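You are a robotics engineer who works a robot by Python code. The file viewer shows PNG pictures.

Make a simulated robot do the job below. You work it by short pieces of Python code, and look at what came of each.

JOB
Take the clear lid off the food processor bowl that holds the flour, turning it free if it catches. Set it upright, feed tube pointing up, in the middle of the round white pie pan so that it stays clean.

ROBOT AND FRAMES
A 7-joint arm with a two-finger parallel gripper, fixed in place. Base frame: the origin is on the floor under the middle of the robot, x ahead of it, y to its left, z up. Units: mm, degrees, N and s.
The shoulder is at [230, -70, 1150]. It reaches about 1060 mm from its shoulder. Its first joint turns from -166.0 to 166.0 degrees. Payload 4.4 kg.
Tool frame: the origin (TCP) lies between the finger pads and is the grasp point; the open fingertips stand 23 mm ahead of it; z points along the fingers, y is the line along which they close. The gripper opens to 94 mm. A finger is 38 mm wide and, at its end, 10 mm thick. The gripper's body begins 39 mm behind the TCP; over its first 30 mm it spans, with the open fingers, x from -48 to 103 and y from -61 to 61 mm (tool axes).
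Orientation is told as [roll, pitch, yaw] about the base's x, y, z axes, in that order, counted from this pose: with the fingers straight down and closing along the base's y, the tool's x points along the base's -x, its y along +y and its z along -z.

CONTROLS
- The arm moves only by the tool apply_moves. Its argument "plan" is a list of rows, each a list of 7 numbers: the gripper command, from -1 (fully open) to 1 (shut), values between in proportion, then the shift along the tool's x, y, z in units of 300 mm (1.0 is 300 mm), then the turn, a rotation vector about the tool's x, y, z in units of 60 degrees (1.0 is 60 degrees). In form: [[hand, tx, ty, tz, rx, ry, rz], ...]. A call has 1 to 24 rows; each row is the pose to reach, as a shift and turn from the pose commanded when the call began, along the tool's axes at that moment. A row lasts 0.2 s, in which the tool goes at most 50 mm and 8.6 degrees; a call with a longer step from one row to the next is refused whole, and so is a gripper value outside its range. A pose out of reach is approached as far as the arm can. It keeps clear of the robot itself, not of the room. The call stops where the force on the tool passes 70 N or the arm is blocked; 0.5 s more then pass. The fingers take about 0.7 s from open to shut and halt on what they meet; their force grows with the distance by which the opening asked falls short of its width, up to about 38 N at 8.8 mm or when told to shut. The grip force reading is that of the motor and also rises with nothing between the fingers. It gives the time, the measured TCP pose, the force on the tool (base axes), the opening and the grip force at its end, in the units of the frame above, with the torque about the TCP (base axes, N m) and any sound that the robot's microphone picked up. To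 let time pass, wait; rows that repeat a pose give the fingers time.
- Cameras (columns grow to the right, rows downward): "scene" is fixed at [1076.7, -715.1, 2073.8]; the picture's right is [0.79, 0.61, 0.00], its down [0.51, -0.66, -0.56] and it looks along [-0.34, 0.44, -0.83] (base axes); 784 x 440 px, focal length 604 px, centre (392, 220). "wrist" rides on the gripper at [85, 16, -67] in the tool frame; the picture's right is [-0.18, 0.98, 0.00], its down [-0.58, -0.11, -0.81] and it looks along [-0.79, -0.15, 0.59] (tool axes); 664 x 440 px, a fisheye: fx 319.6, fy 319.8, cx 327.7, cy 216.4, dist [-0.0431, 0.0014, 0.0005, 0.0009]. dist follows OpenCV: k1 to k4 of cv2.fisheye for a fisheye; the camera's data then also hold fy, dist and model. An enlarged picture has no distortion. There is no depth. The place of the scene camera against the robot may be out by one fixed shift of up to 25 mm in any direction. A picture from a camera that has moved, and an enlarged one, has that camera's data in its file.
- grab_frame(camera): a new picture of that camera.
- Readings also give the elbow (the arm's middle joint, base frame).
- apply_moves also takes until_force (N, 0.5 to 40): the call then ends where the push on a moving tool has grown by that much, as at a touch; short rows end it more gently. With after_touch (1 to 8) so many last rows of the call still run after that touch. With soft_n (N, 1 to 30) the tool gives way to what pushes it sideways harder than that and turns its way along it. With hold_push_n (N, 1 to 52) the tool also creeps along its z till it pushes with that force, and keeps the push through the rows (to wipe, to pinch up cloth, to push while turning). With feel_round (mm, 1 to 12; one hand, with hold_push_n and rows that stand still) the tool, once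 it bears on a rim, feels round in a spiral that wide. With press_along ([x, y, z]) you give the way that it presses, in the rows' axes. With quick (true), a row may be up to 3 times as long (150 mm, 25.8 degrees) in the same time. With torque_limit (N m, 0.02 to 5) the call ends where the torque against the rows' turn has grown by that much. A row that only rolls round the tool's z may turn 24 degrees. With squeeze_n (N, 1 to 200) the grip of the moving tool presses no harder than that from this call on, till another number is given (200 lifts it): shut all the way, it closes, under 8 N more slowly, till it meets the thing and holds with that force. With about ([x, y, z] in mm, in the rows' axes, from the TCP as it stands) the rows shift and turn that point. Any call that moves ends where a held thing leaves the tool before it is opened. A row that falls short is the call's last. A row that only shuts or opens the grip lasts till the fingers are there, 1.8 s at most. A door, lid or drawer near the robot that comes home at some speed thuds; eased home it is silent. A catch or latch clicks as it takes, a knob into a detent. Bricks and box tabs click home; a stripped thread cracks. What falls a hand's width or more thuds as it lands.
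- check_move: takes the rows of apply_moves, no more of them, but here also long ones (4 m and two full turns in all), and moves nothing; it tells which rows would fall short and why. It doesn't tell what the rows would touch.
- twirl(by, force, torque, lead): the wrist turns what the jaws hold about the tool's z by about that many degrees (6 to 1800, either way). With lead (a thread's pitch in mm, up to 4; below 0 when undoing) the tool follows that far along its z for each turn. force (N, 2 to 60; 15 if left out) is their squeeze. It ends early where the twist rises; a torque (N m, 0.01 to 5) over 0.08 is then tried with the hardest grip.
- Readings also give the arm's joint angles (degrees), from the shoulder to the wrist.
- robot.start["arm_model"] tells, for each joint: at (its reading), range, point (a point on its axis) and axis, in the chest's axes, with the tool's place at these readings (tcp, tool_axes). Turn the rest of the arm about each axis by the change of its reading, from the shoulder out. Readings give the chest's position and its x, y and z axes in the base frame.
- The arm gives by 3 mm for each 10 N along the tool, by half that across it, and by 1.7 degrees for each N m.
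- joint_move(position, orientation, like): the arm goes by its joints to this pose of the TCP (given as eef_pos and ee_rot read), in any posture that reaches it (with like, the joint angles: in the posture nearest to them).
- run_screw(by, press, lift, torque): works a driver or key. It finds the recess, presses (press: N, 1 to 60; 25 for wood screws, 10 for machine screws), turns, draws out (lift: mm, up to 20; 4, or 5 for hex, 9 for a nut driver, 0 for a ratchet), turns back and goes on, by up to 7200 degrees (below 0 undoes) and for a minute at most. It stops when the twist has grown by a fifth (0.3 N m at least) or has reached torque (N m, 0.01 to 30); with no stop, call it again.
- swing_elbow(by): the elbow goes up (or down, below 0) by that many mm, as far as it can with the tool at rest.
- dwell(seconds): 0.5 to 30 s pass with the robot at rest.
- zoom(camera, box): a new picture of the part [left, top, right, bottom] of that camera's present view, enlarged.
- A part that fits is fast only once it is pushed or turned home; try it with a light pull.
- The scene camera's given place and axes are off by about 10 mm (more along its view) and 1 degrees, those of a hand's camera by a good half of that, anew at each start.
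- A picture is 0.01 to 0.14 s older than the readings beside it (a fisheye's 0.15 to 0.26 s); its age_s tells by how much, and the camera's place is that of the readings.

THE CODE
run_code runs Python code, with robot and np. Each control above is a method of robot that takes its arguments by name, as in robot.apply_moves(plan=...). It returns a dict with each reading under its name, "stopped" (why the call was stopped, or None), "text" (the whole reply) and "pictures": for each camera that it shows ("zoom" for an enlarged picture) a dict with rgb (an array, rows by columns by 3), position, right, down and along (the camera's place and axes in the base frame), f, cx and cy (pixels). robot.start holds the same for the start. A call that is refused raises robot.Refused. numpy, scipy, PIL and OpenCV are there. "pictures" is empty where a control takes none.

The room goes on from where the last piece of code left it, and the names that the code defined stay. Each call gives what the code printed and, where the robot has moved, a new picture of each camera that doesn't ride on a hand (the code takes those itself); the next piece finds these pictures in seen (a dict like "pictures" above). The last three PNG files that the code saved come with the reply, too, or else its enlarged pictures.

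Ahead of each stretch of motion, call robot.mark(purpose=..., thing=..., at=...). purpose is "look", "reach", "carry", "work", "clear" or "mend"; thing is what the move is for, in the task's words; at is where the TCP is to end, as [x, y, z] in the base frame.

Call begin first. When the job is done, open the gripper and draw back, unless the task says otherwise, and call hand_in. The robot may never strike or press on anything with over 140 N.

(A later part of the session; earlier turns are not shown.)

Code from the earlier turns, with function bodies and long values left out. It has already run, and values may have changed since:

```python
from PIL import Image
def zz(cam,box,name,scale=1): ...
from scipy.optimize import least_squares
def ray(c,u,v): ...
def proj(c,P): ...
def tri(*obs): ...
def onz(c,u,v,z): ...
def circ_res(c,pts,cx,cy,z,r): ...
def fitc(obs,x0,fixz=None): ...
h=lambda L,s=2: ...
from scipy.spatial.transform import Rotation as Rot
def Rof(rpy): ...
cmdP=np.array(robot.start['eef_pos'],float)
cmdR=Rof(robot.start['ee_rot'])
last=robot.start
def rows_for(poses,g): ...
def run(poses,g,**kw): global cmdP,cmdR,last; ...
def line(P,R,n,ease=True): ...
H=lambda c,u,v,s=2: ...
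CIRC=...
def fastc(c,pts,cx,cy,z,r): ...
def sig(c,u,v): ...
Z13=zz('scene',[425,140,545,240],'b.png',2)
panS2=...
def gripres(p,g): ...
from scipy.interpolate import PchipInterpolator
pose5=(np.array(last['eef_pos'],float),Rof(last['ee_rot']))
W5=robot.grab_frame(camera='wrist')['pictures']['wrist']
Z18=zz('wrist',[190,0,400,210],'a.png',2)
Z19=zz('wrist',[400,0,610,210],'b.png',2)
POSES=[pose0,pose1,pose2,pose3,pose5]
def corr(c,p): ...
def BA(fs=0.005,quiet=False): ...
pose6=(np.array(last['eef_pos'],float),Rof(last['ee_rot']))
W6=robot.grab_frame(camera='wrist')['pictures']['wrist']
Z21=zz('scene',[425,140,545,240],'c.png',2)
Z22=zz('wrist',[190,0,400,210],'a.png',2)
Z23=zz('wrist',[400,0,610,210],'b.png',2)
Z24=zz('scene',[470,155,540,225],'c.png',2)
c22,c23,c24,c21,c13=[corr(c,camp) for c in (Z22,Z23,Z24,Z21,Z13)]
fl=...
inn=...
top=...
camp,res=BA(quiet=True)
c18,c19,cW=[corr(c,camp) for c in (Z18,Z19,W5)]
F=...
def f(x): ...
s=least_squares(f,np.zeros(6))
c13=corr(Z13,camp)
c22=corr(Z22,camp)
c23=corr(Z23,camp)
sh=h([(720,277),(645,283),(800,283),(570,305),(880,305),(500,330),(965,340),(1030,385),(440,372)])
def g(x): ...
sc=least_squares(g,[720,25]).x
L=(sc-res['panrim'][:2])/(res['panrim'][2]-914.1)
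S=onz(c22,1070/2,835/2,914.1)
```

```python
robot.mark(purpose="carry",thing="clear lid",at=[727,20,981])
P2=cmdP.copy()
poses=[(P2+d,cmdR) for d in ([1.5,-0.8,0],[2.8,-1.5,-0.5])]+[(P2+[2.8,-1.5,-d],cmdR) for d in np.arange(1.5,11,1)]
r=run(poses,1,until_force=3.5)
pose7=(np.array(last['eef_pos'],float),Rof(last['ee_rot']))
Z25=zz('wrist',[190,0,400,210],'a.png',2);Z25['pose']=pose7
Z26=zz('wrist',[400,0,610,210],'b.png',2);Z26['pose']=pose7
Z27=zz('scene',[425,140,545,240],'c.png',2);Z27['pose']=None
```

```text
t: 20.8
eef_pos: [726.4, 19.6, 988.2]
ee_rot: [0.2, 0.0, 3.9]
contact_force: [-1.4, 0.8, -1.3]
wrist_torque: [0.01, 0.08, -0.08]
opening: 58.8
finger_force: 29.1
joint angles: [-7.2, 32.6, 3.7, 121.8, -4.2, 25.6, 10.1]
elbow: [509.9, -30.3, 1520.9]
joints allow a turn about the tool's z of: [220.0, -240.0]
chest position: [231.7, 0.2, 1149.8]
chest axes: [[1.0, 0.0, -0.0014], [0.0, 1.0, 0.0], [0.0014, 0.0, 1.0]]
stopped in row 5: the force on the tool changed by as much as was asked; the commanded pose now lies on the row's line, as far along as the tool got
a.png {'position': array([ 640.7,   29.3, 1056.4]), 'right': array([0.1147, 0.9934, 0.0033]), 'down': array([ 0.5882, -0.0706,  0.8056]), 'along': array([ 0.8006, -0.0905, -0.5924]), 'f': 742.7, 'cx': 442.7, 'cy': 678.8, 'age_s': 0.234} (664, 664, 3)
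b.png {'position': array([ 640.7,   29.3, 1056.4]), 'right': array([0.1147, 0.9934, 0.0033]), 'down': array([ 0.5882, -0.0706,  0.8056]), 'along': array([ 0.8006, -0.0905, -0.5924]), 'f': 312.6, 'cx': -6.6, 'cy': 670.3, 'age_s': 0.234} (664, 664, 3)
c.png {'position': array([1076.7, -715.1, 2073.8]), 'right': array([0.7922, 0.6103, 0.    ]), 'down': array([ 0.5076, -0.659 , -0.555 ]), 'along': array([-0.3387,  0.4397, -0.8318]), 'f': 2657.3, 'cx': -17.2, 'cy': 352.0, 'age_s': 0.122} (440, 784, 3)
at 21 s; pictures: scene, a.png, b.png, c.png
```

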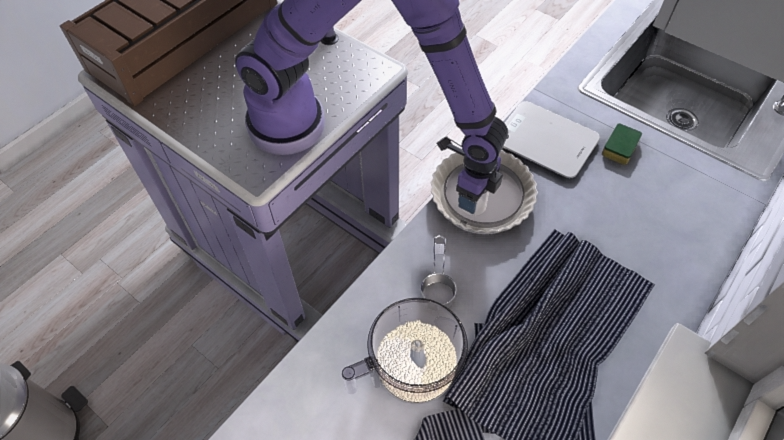

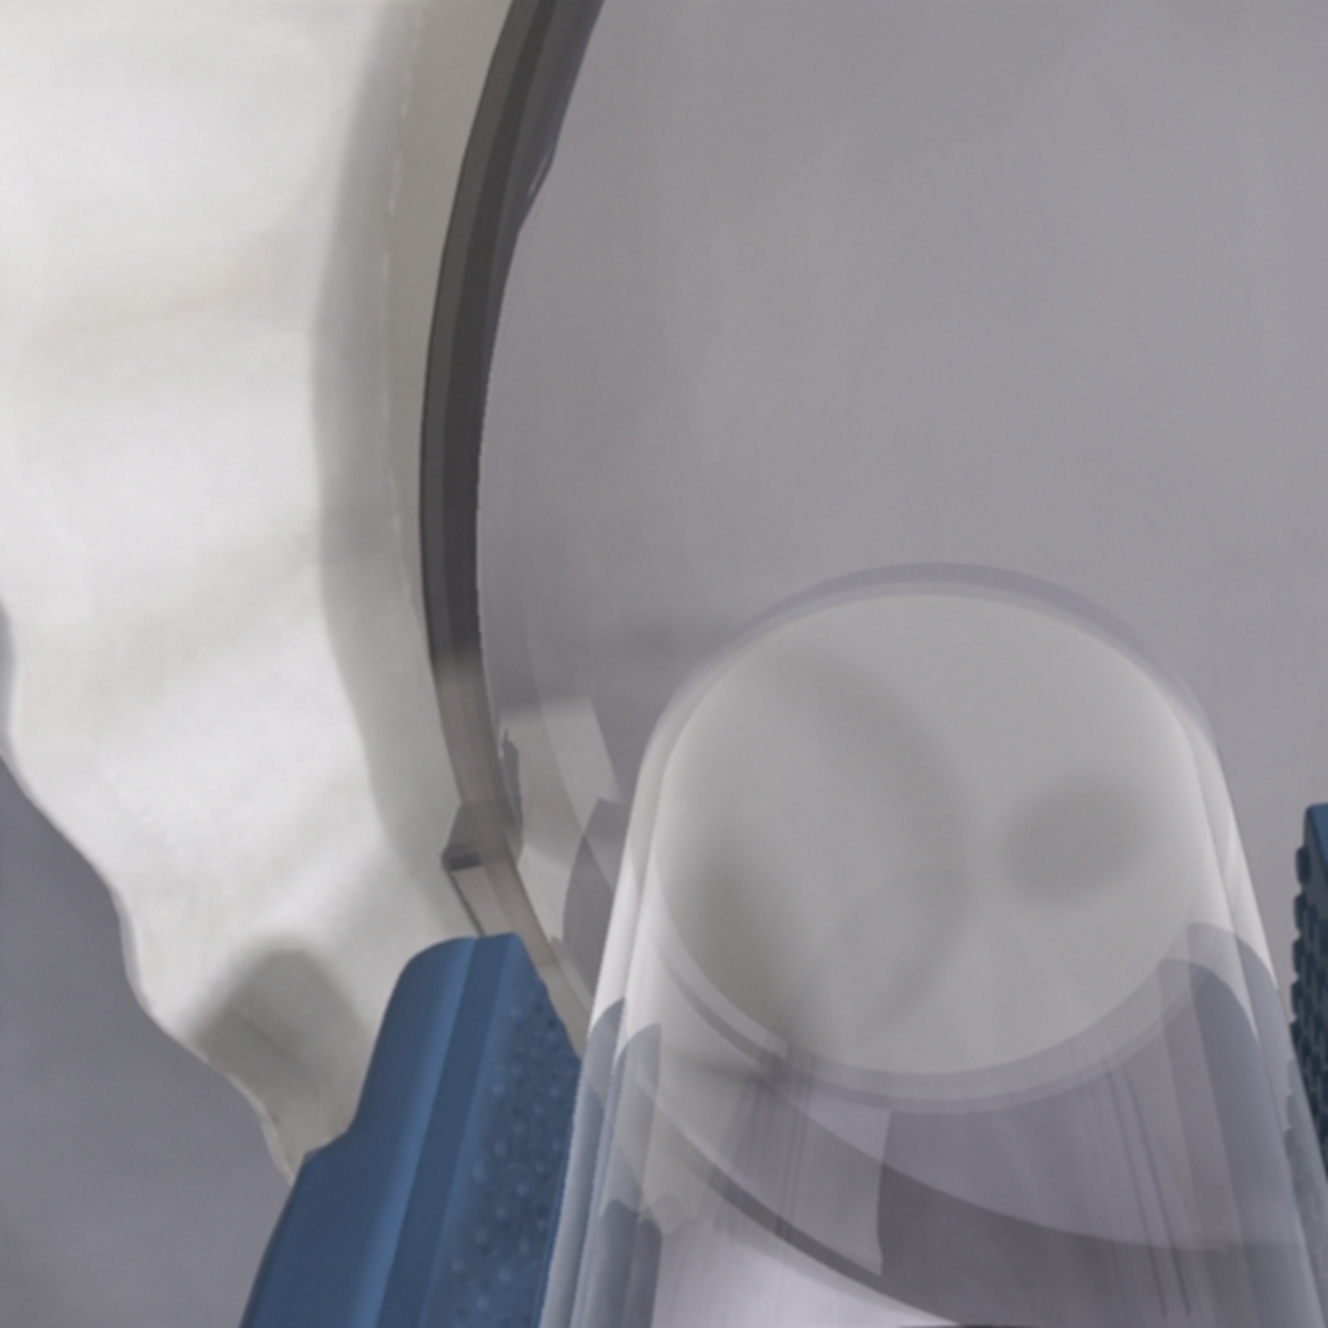

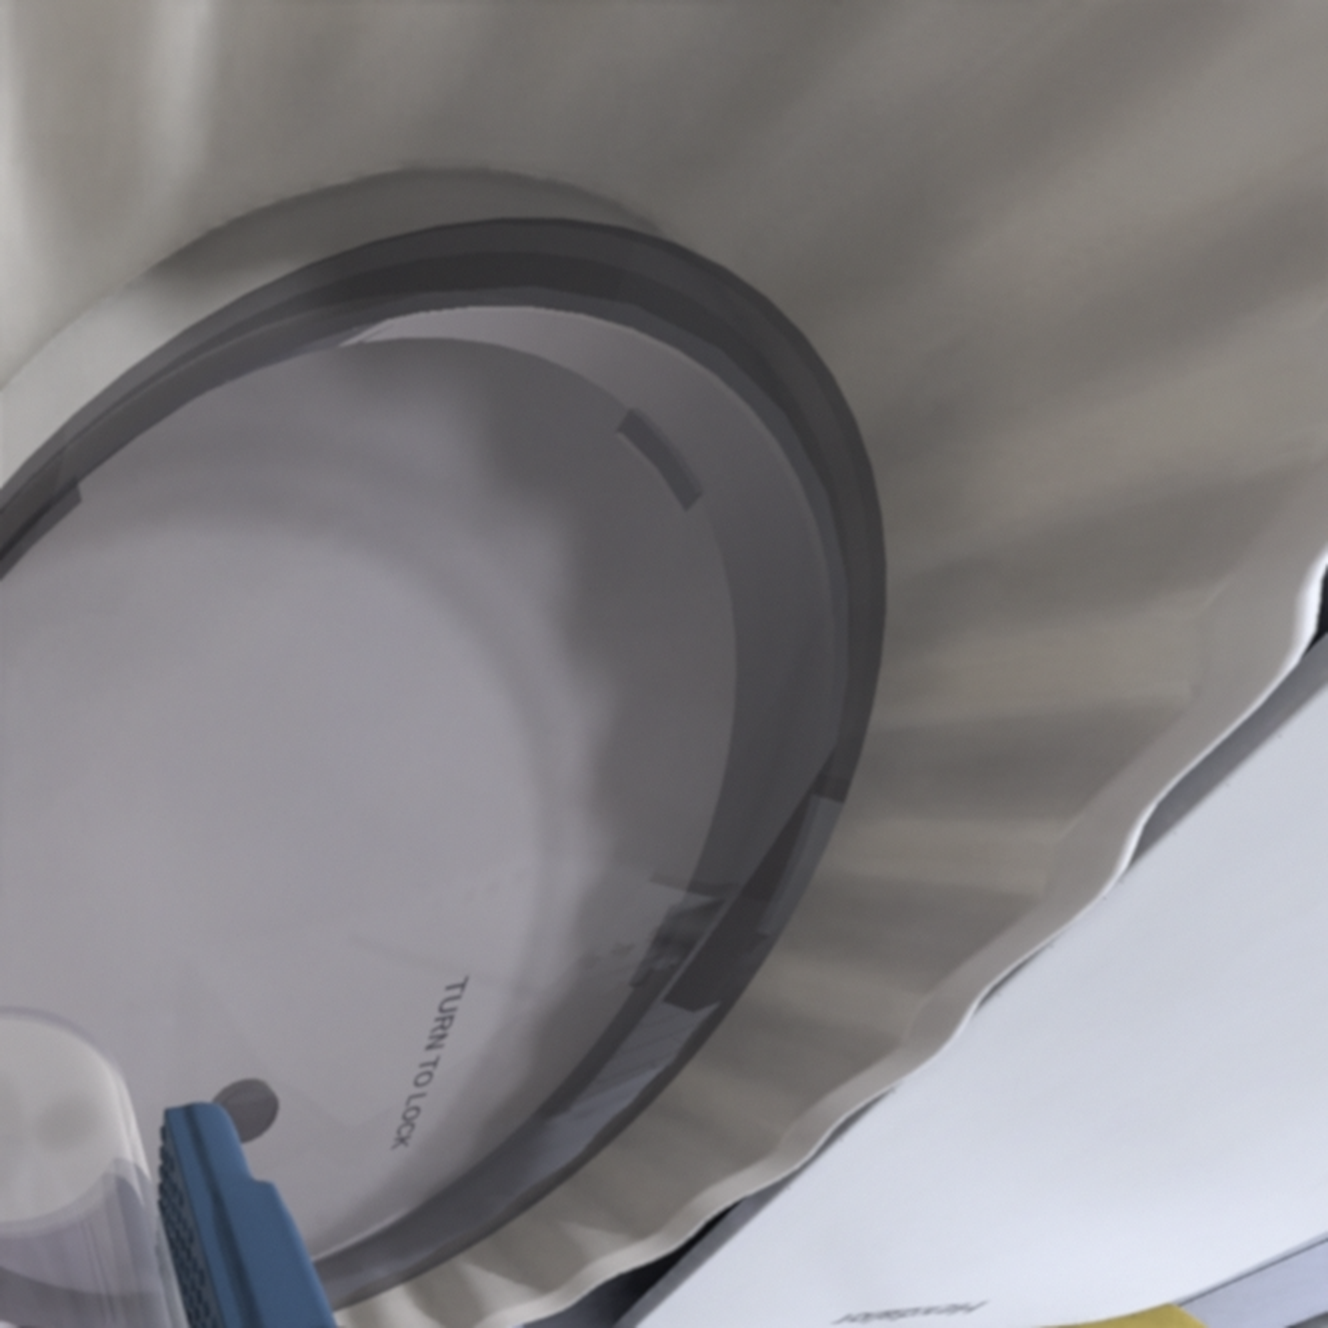

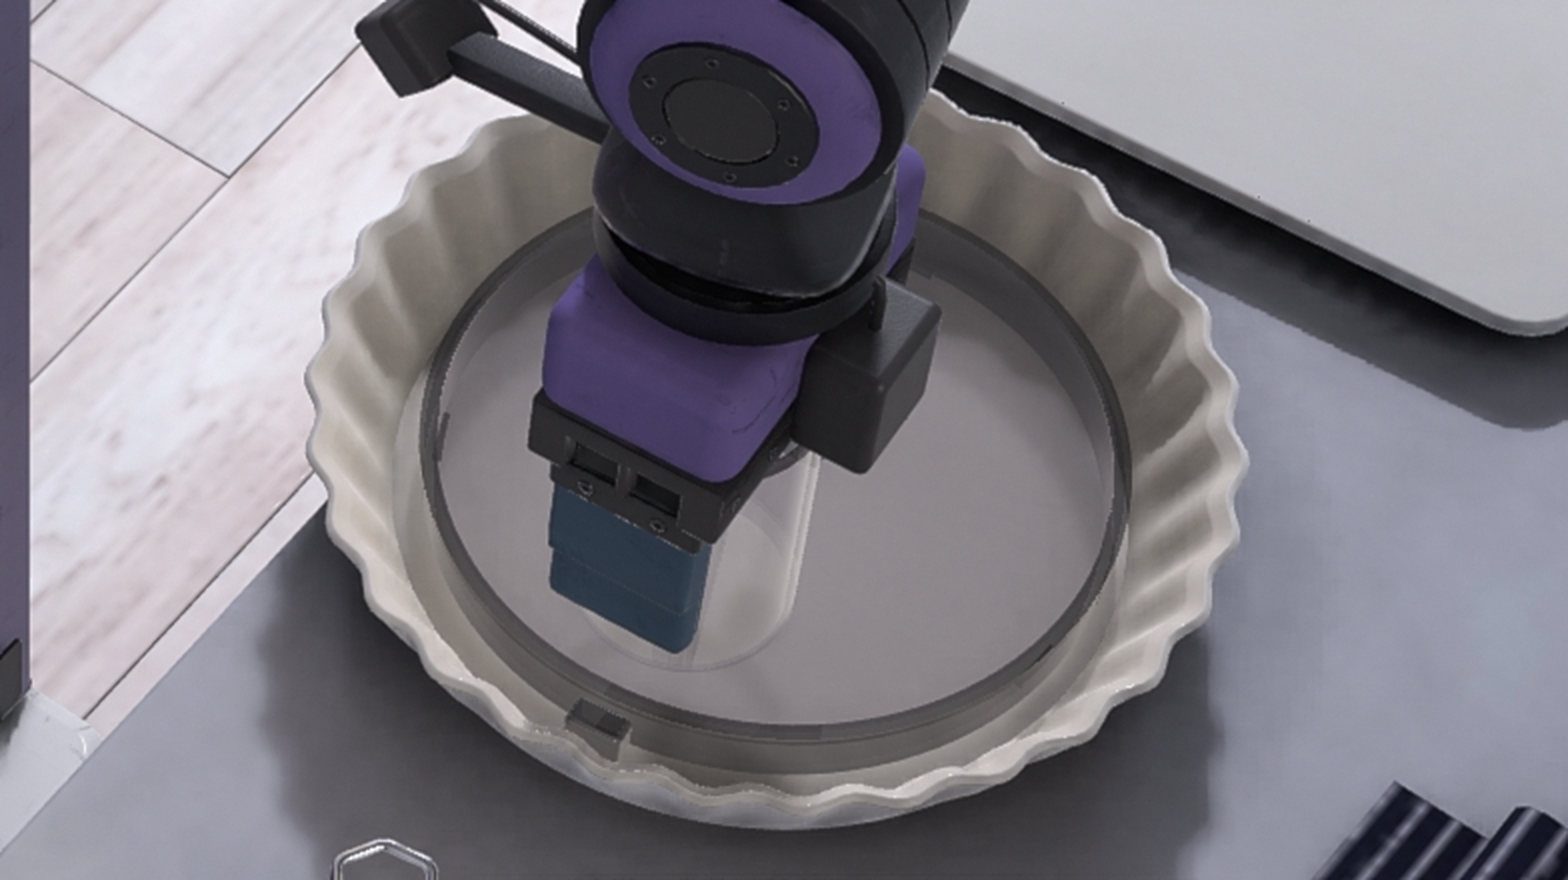

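```python
robot.mark(purpose="clear",thing="clear lid",at=[690,10,1180])
r=run([(cmdP,cmdR)],-1)
print('--')
wp=np.array([cmdP,cmdP+[0,0,40],cmdP+[0,0,80],[715,17,1130],[690,10,1180]],float)
s=np.r_[0,np.cumsum(np.linalg.norm(np.diff(wp,axis=0),axis=1))];f=PchipInterpolator(s,wp);n=9
if r['opening']>85:
    r=run([(f(s[-1]*(0.5-0.5*np.cos(np.pi*i/n))),cmdR) for i in range(1,n+1)],-1)
Z28=zz('scene',[425,140,545,240],'a.png',2);Z28['pose']=None
Z29=zz('scene',[335,280,475,410],'b.png',2)
W8=robot.grab_frame(camera='wrist')['pictures']['wrist']
Image.fromarray(W8['rgb']).resize((1328,880),Image.LANCZOS).save('c.png')
```

```text
t: 21.3
eef_pos: [725.9, 18.5, 987.4]
ee_rot: [0.2, 0.1, 3.9]
contact_force: [-1.1, 0.2, -0.2]
mean force: [-0.7, 0.36, 0.18]
wrist_torque: [-0.02, 0.04, -0.01]
opening: 93.8
finger_force: 0.1
joint angles: [-7.0, 32.6, 3.8, 121.8, -4.2, 25.7, 10.0]
elbow: [509.9, -30.3, 1520.9]
joints allow a turn about the tool's z of: [220.0, -240.0]
chest position: [231.7, 0.1, 1149.8]
chest axes: [[1.0, 0.0, -0.0014], [0.0, 1.0, 0.0001], [0.0014, -0.0001, 1.0]]
--
t: 23.5
eef_pos: [689.9, 10.4, 1177.4]
ee_rot: [0.2, 0.0, 3.9]
contact_force: [-0.7, 0.6, -0.1]
wrist_torque: [0.02, -0.01, 0.03]
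opening: 93.8
finger_force: 0.0
joint angles: [-4.9, 10.8, 5.5, 120.8, -1.1, 48.3, 7.0]
elbow: [357.9, -58.5, 1601.0]
joints allow a turn about the tool's z of: [170.0, -190.0]
chest position: [231.5, -0.0, 1149.8]
chest axes: [[1.0, 0.0, -0.0012], [0.0, 1.0, 0.0002], [0.0012, -0.0002, 1.0]]
a.png {'position': array([1076.7, -715.1, 2073.8]), 'right': array([0.7922, 0.6103, 0.    ]), 'down': array([ 0.5076, -0.659 , -0.555 ]), 'along': array([-0.3387,  0.4397, -0.8318]), 'f': 2657.3, 'cx': -17.2, 'cy': 352.0, 'age_s': 0.114} (440, 784, 3)
b.png {'position': array([1076.7, -715.1, 2073.8]), 'right': array([0.7922, 0.6103, 0.    ]), 'down': array([ 0.5076, -0.659 , -0.555 ]), 'along': array([-0.3387,  0.4397, -0.8318]), 'f': 2044.1, 'cx': 348.0, 'cy': -203.1, 'age_s': 0.114} (440, 784, 3)
at 23 s; pictures: scene, a.png, b.png, c.png
```

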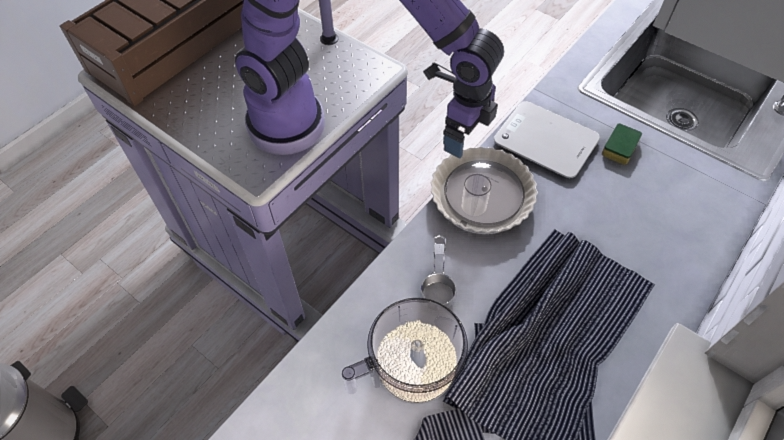

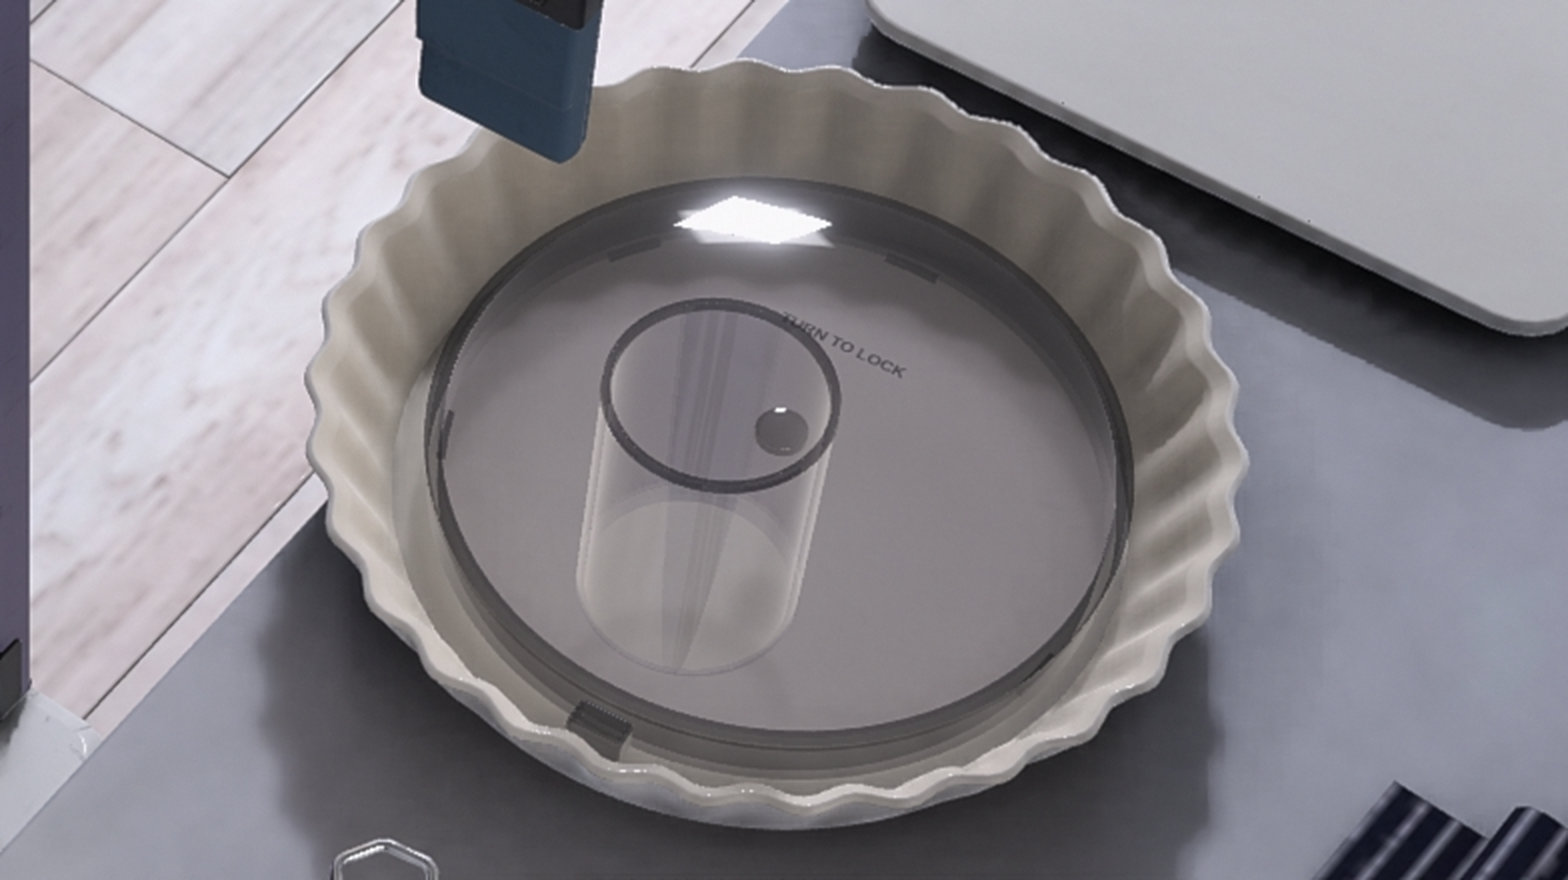

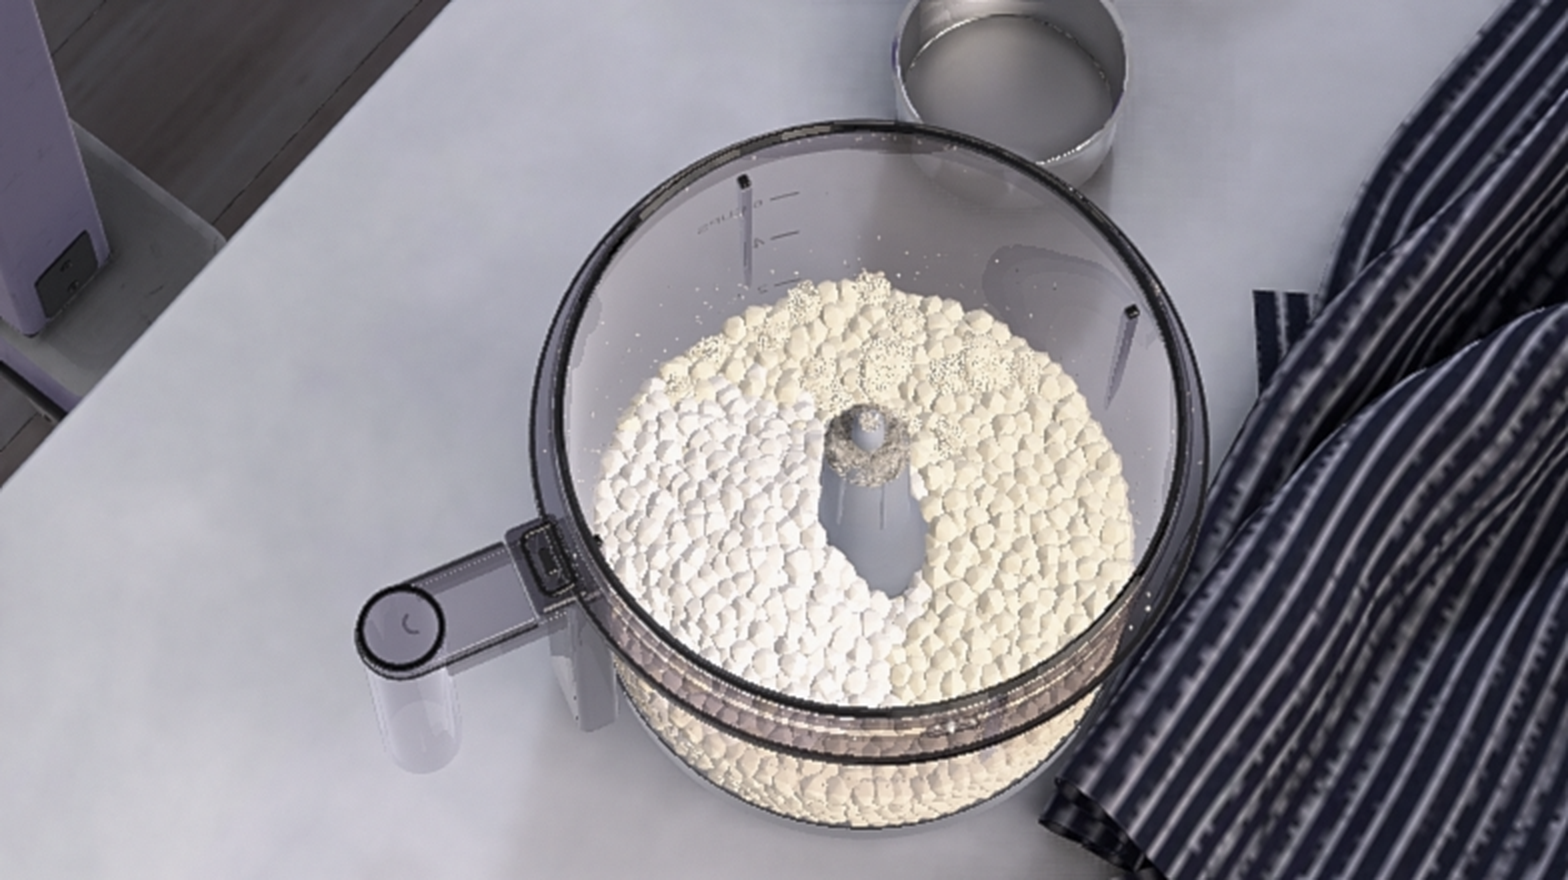

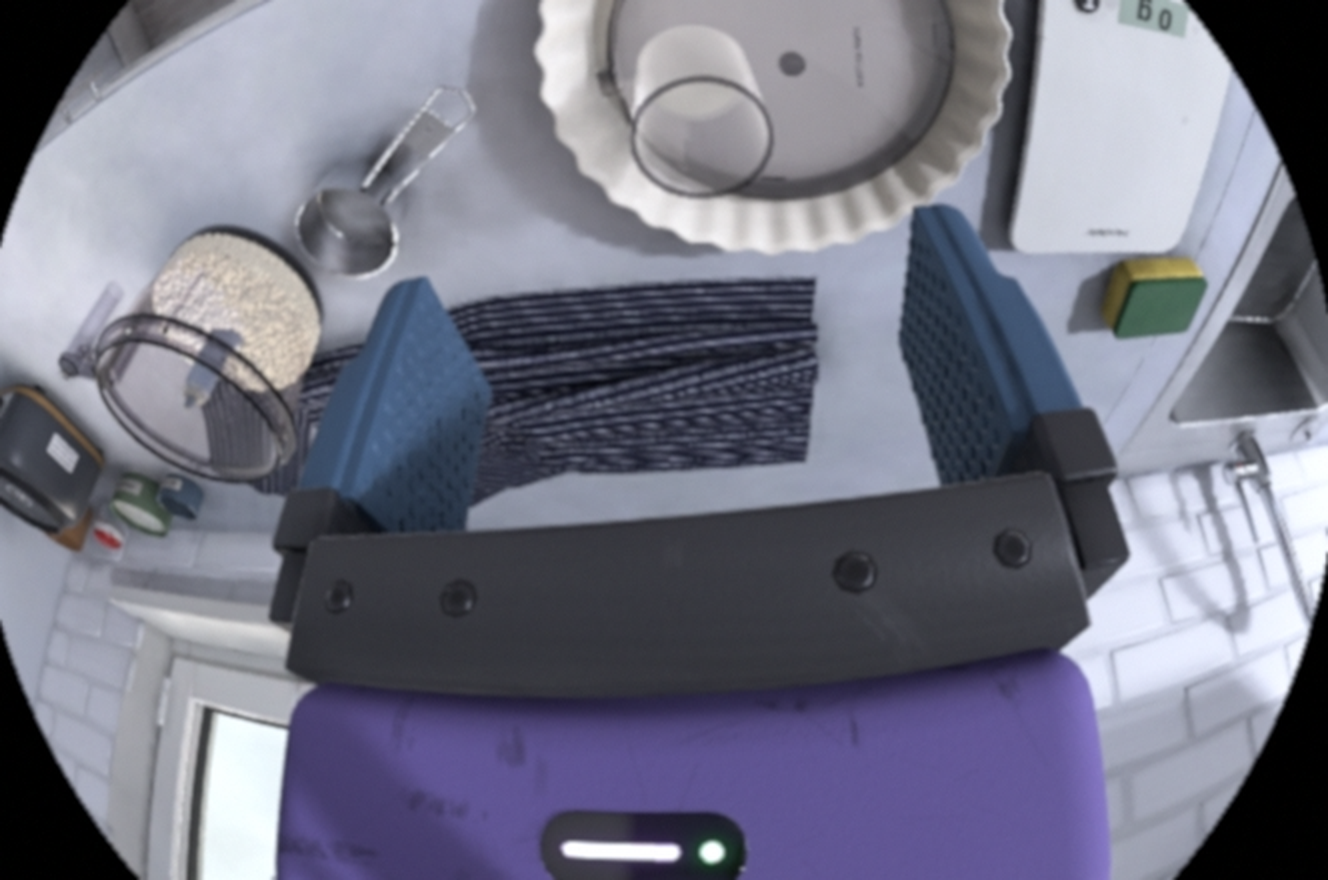

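```python
c=corr(Z28,camp)
top=h([(760,177),(640,195),(520,255),(450,335),(425,440),(880,193),(1000,255),(1090,350),(1133,480),(800,749),(700,737),(920,733)])
print(fitc([(c,top)],[715,70,934.5,92],fixz=934.5), res['panrim'])
```

```text
(array([717.9,  68.6, 930. ,  92.5]), np.float64(1.21)) [715.49750895  67.9583371  948.94045566 122.4336811 ]
at 23 s; pictures: none, as the robot has not moved
```

Request:
hand_in()

```text
Handed in.
```

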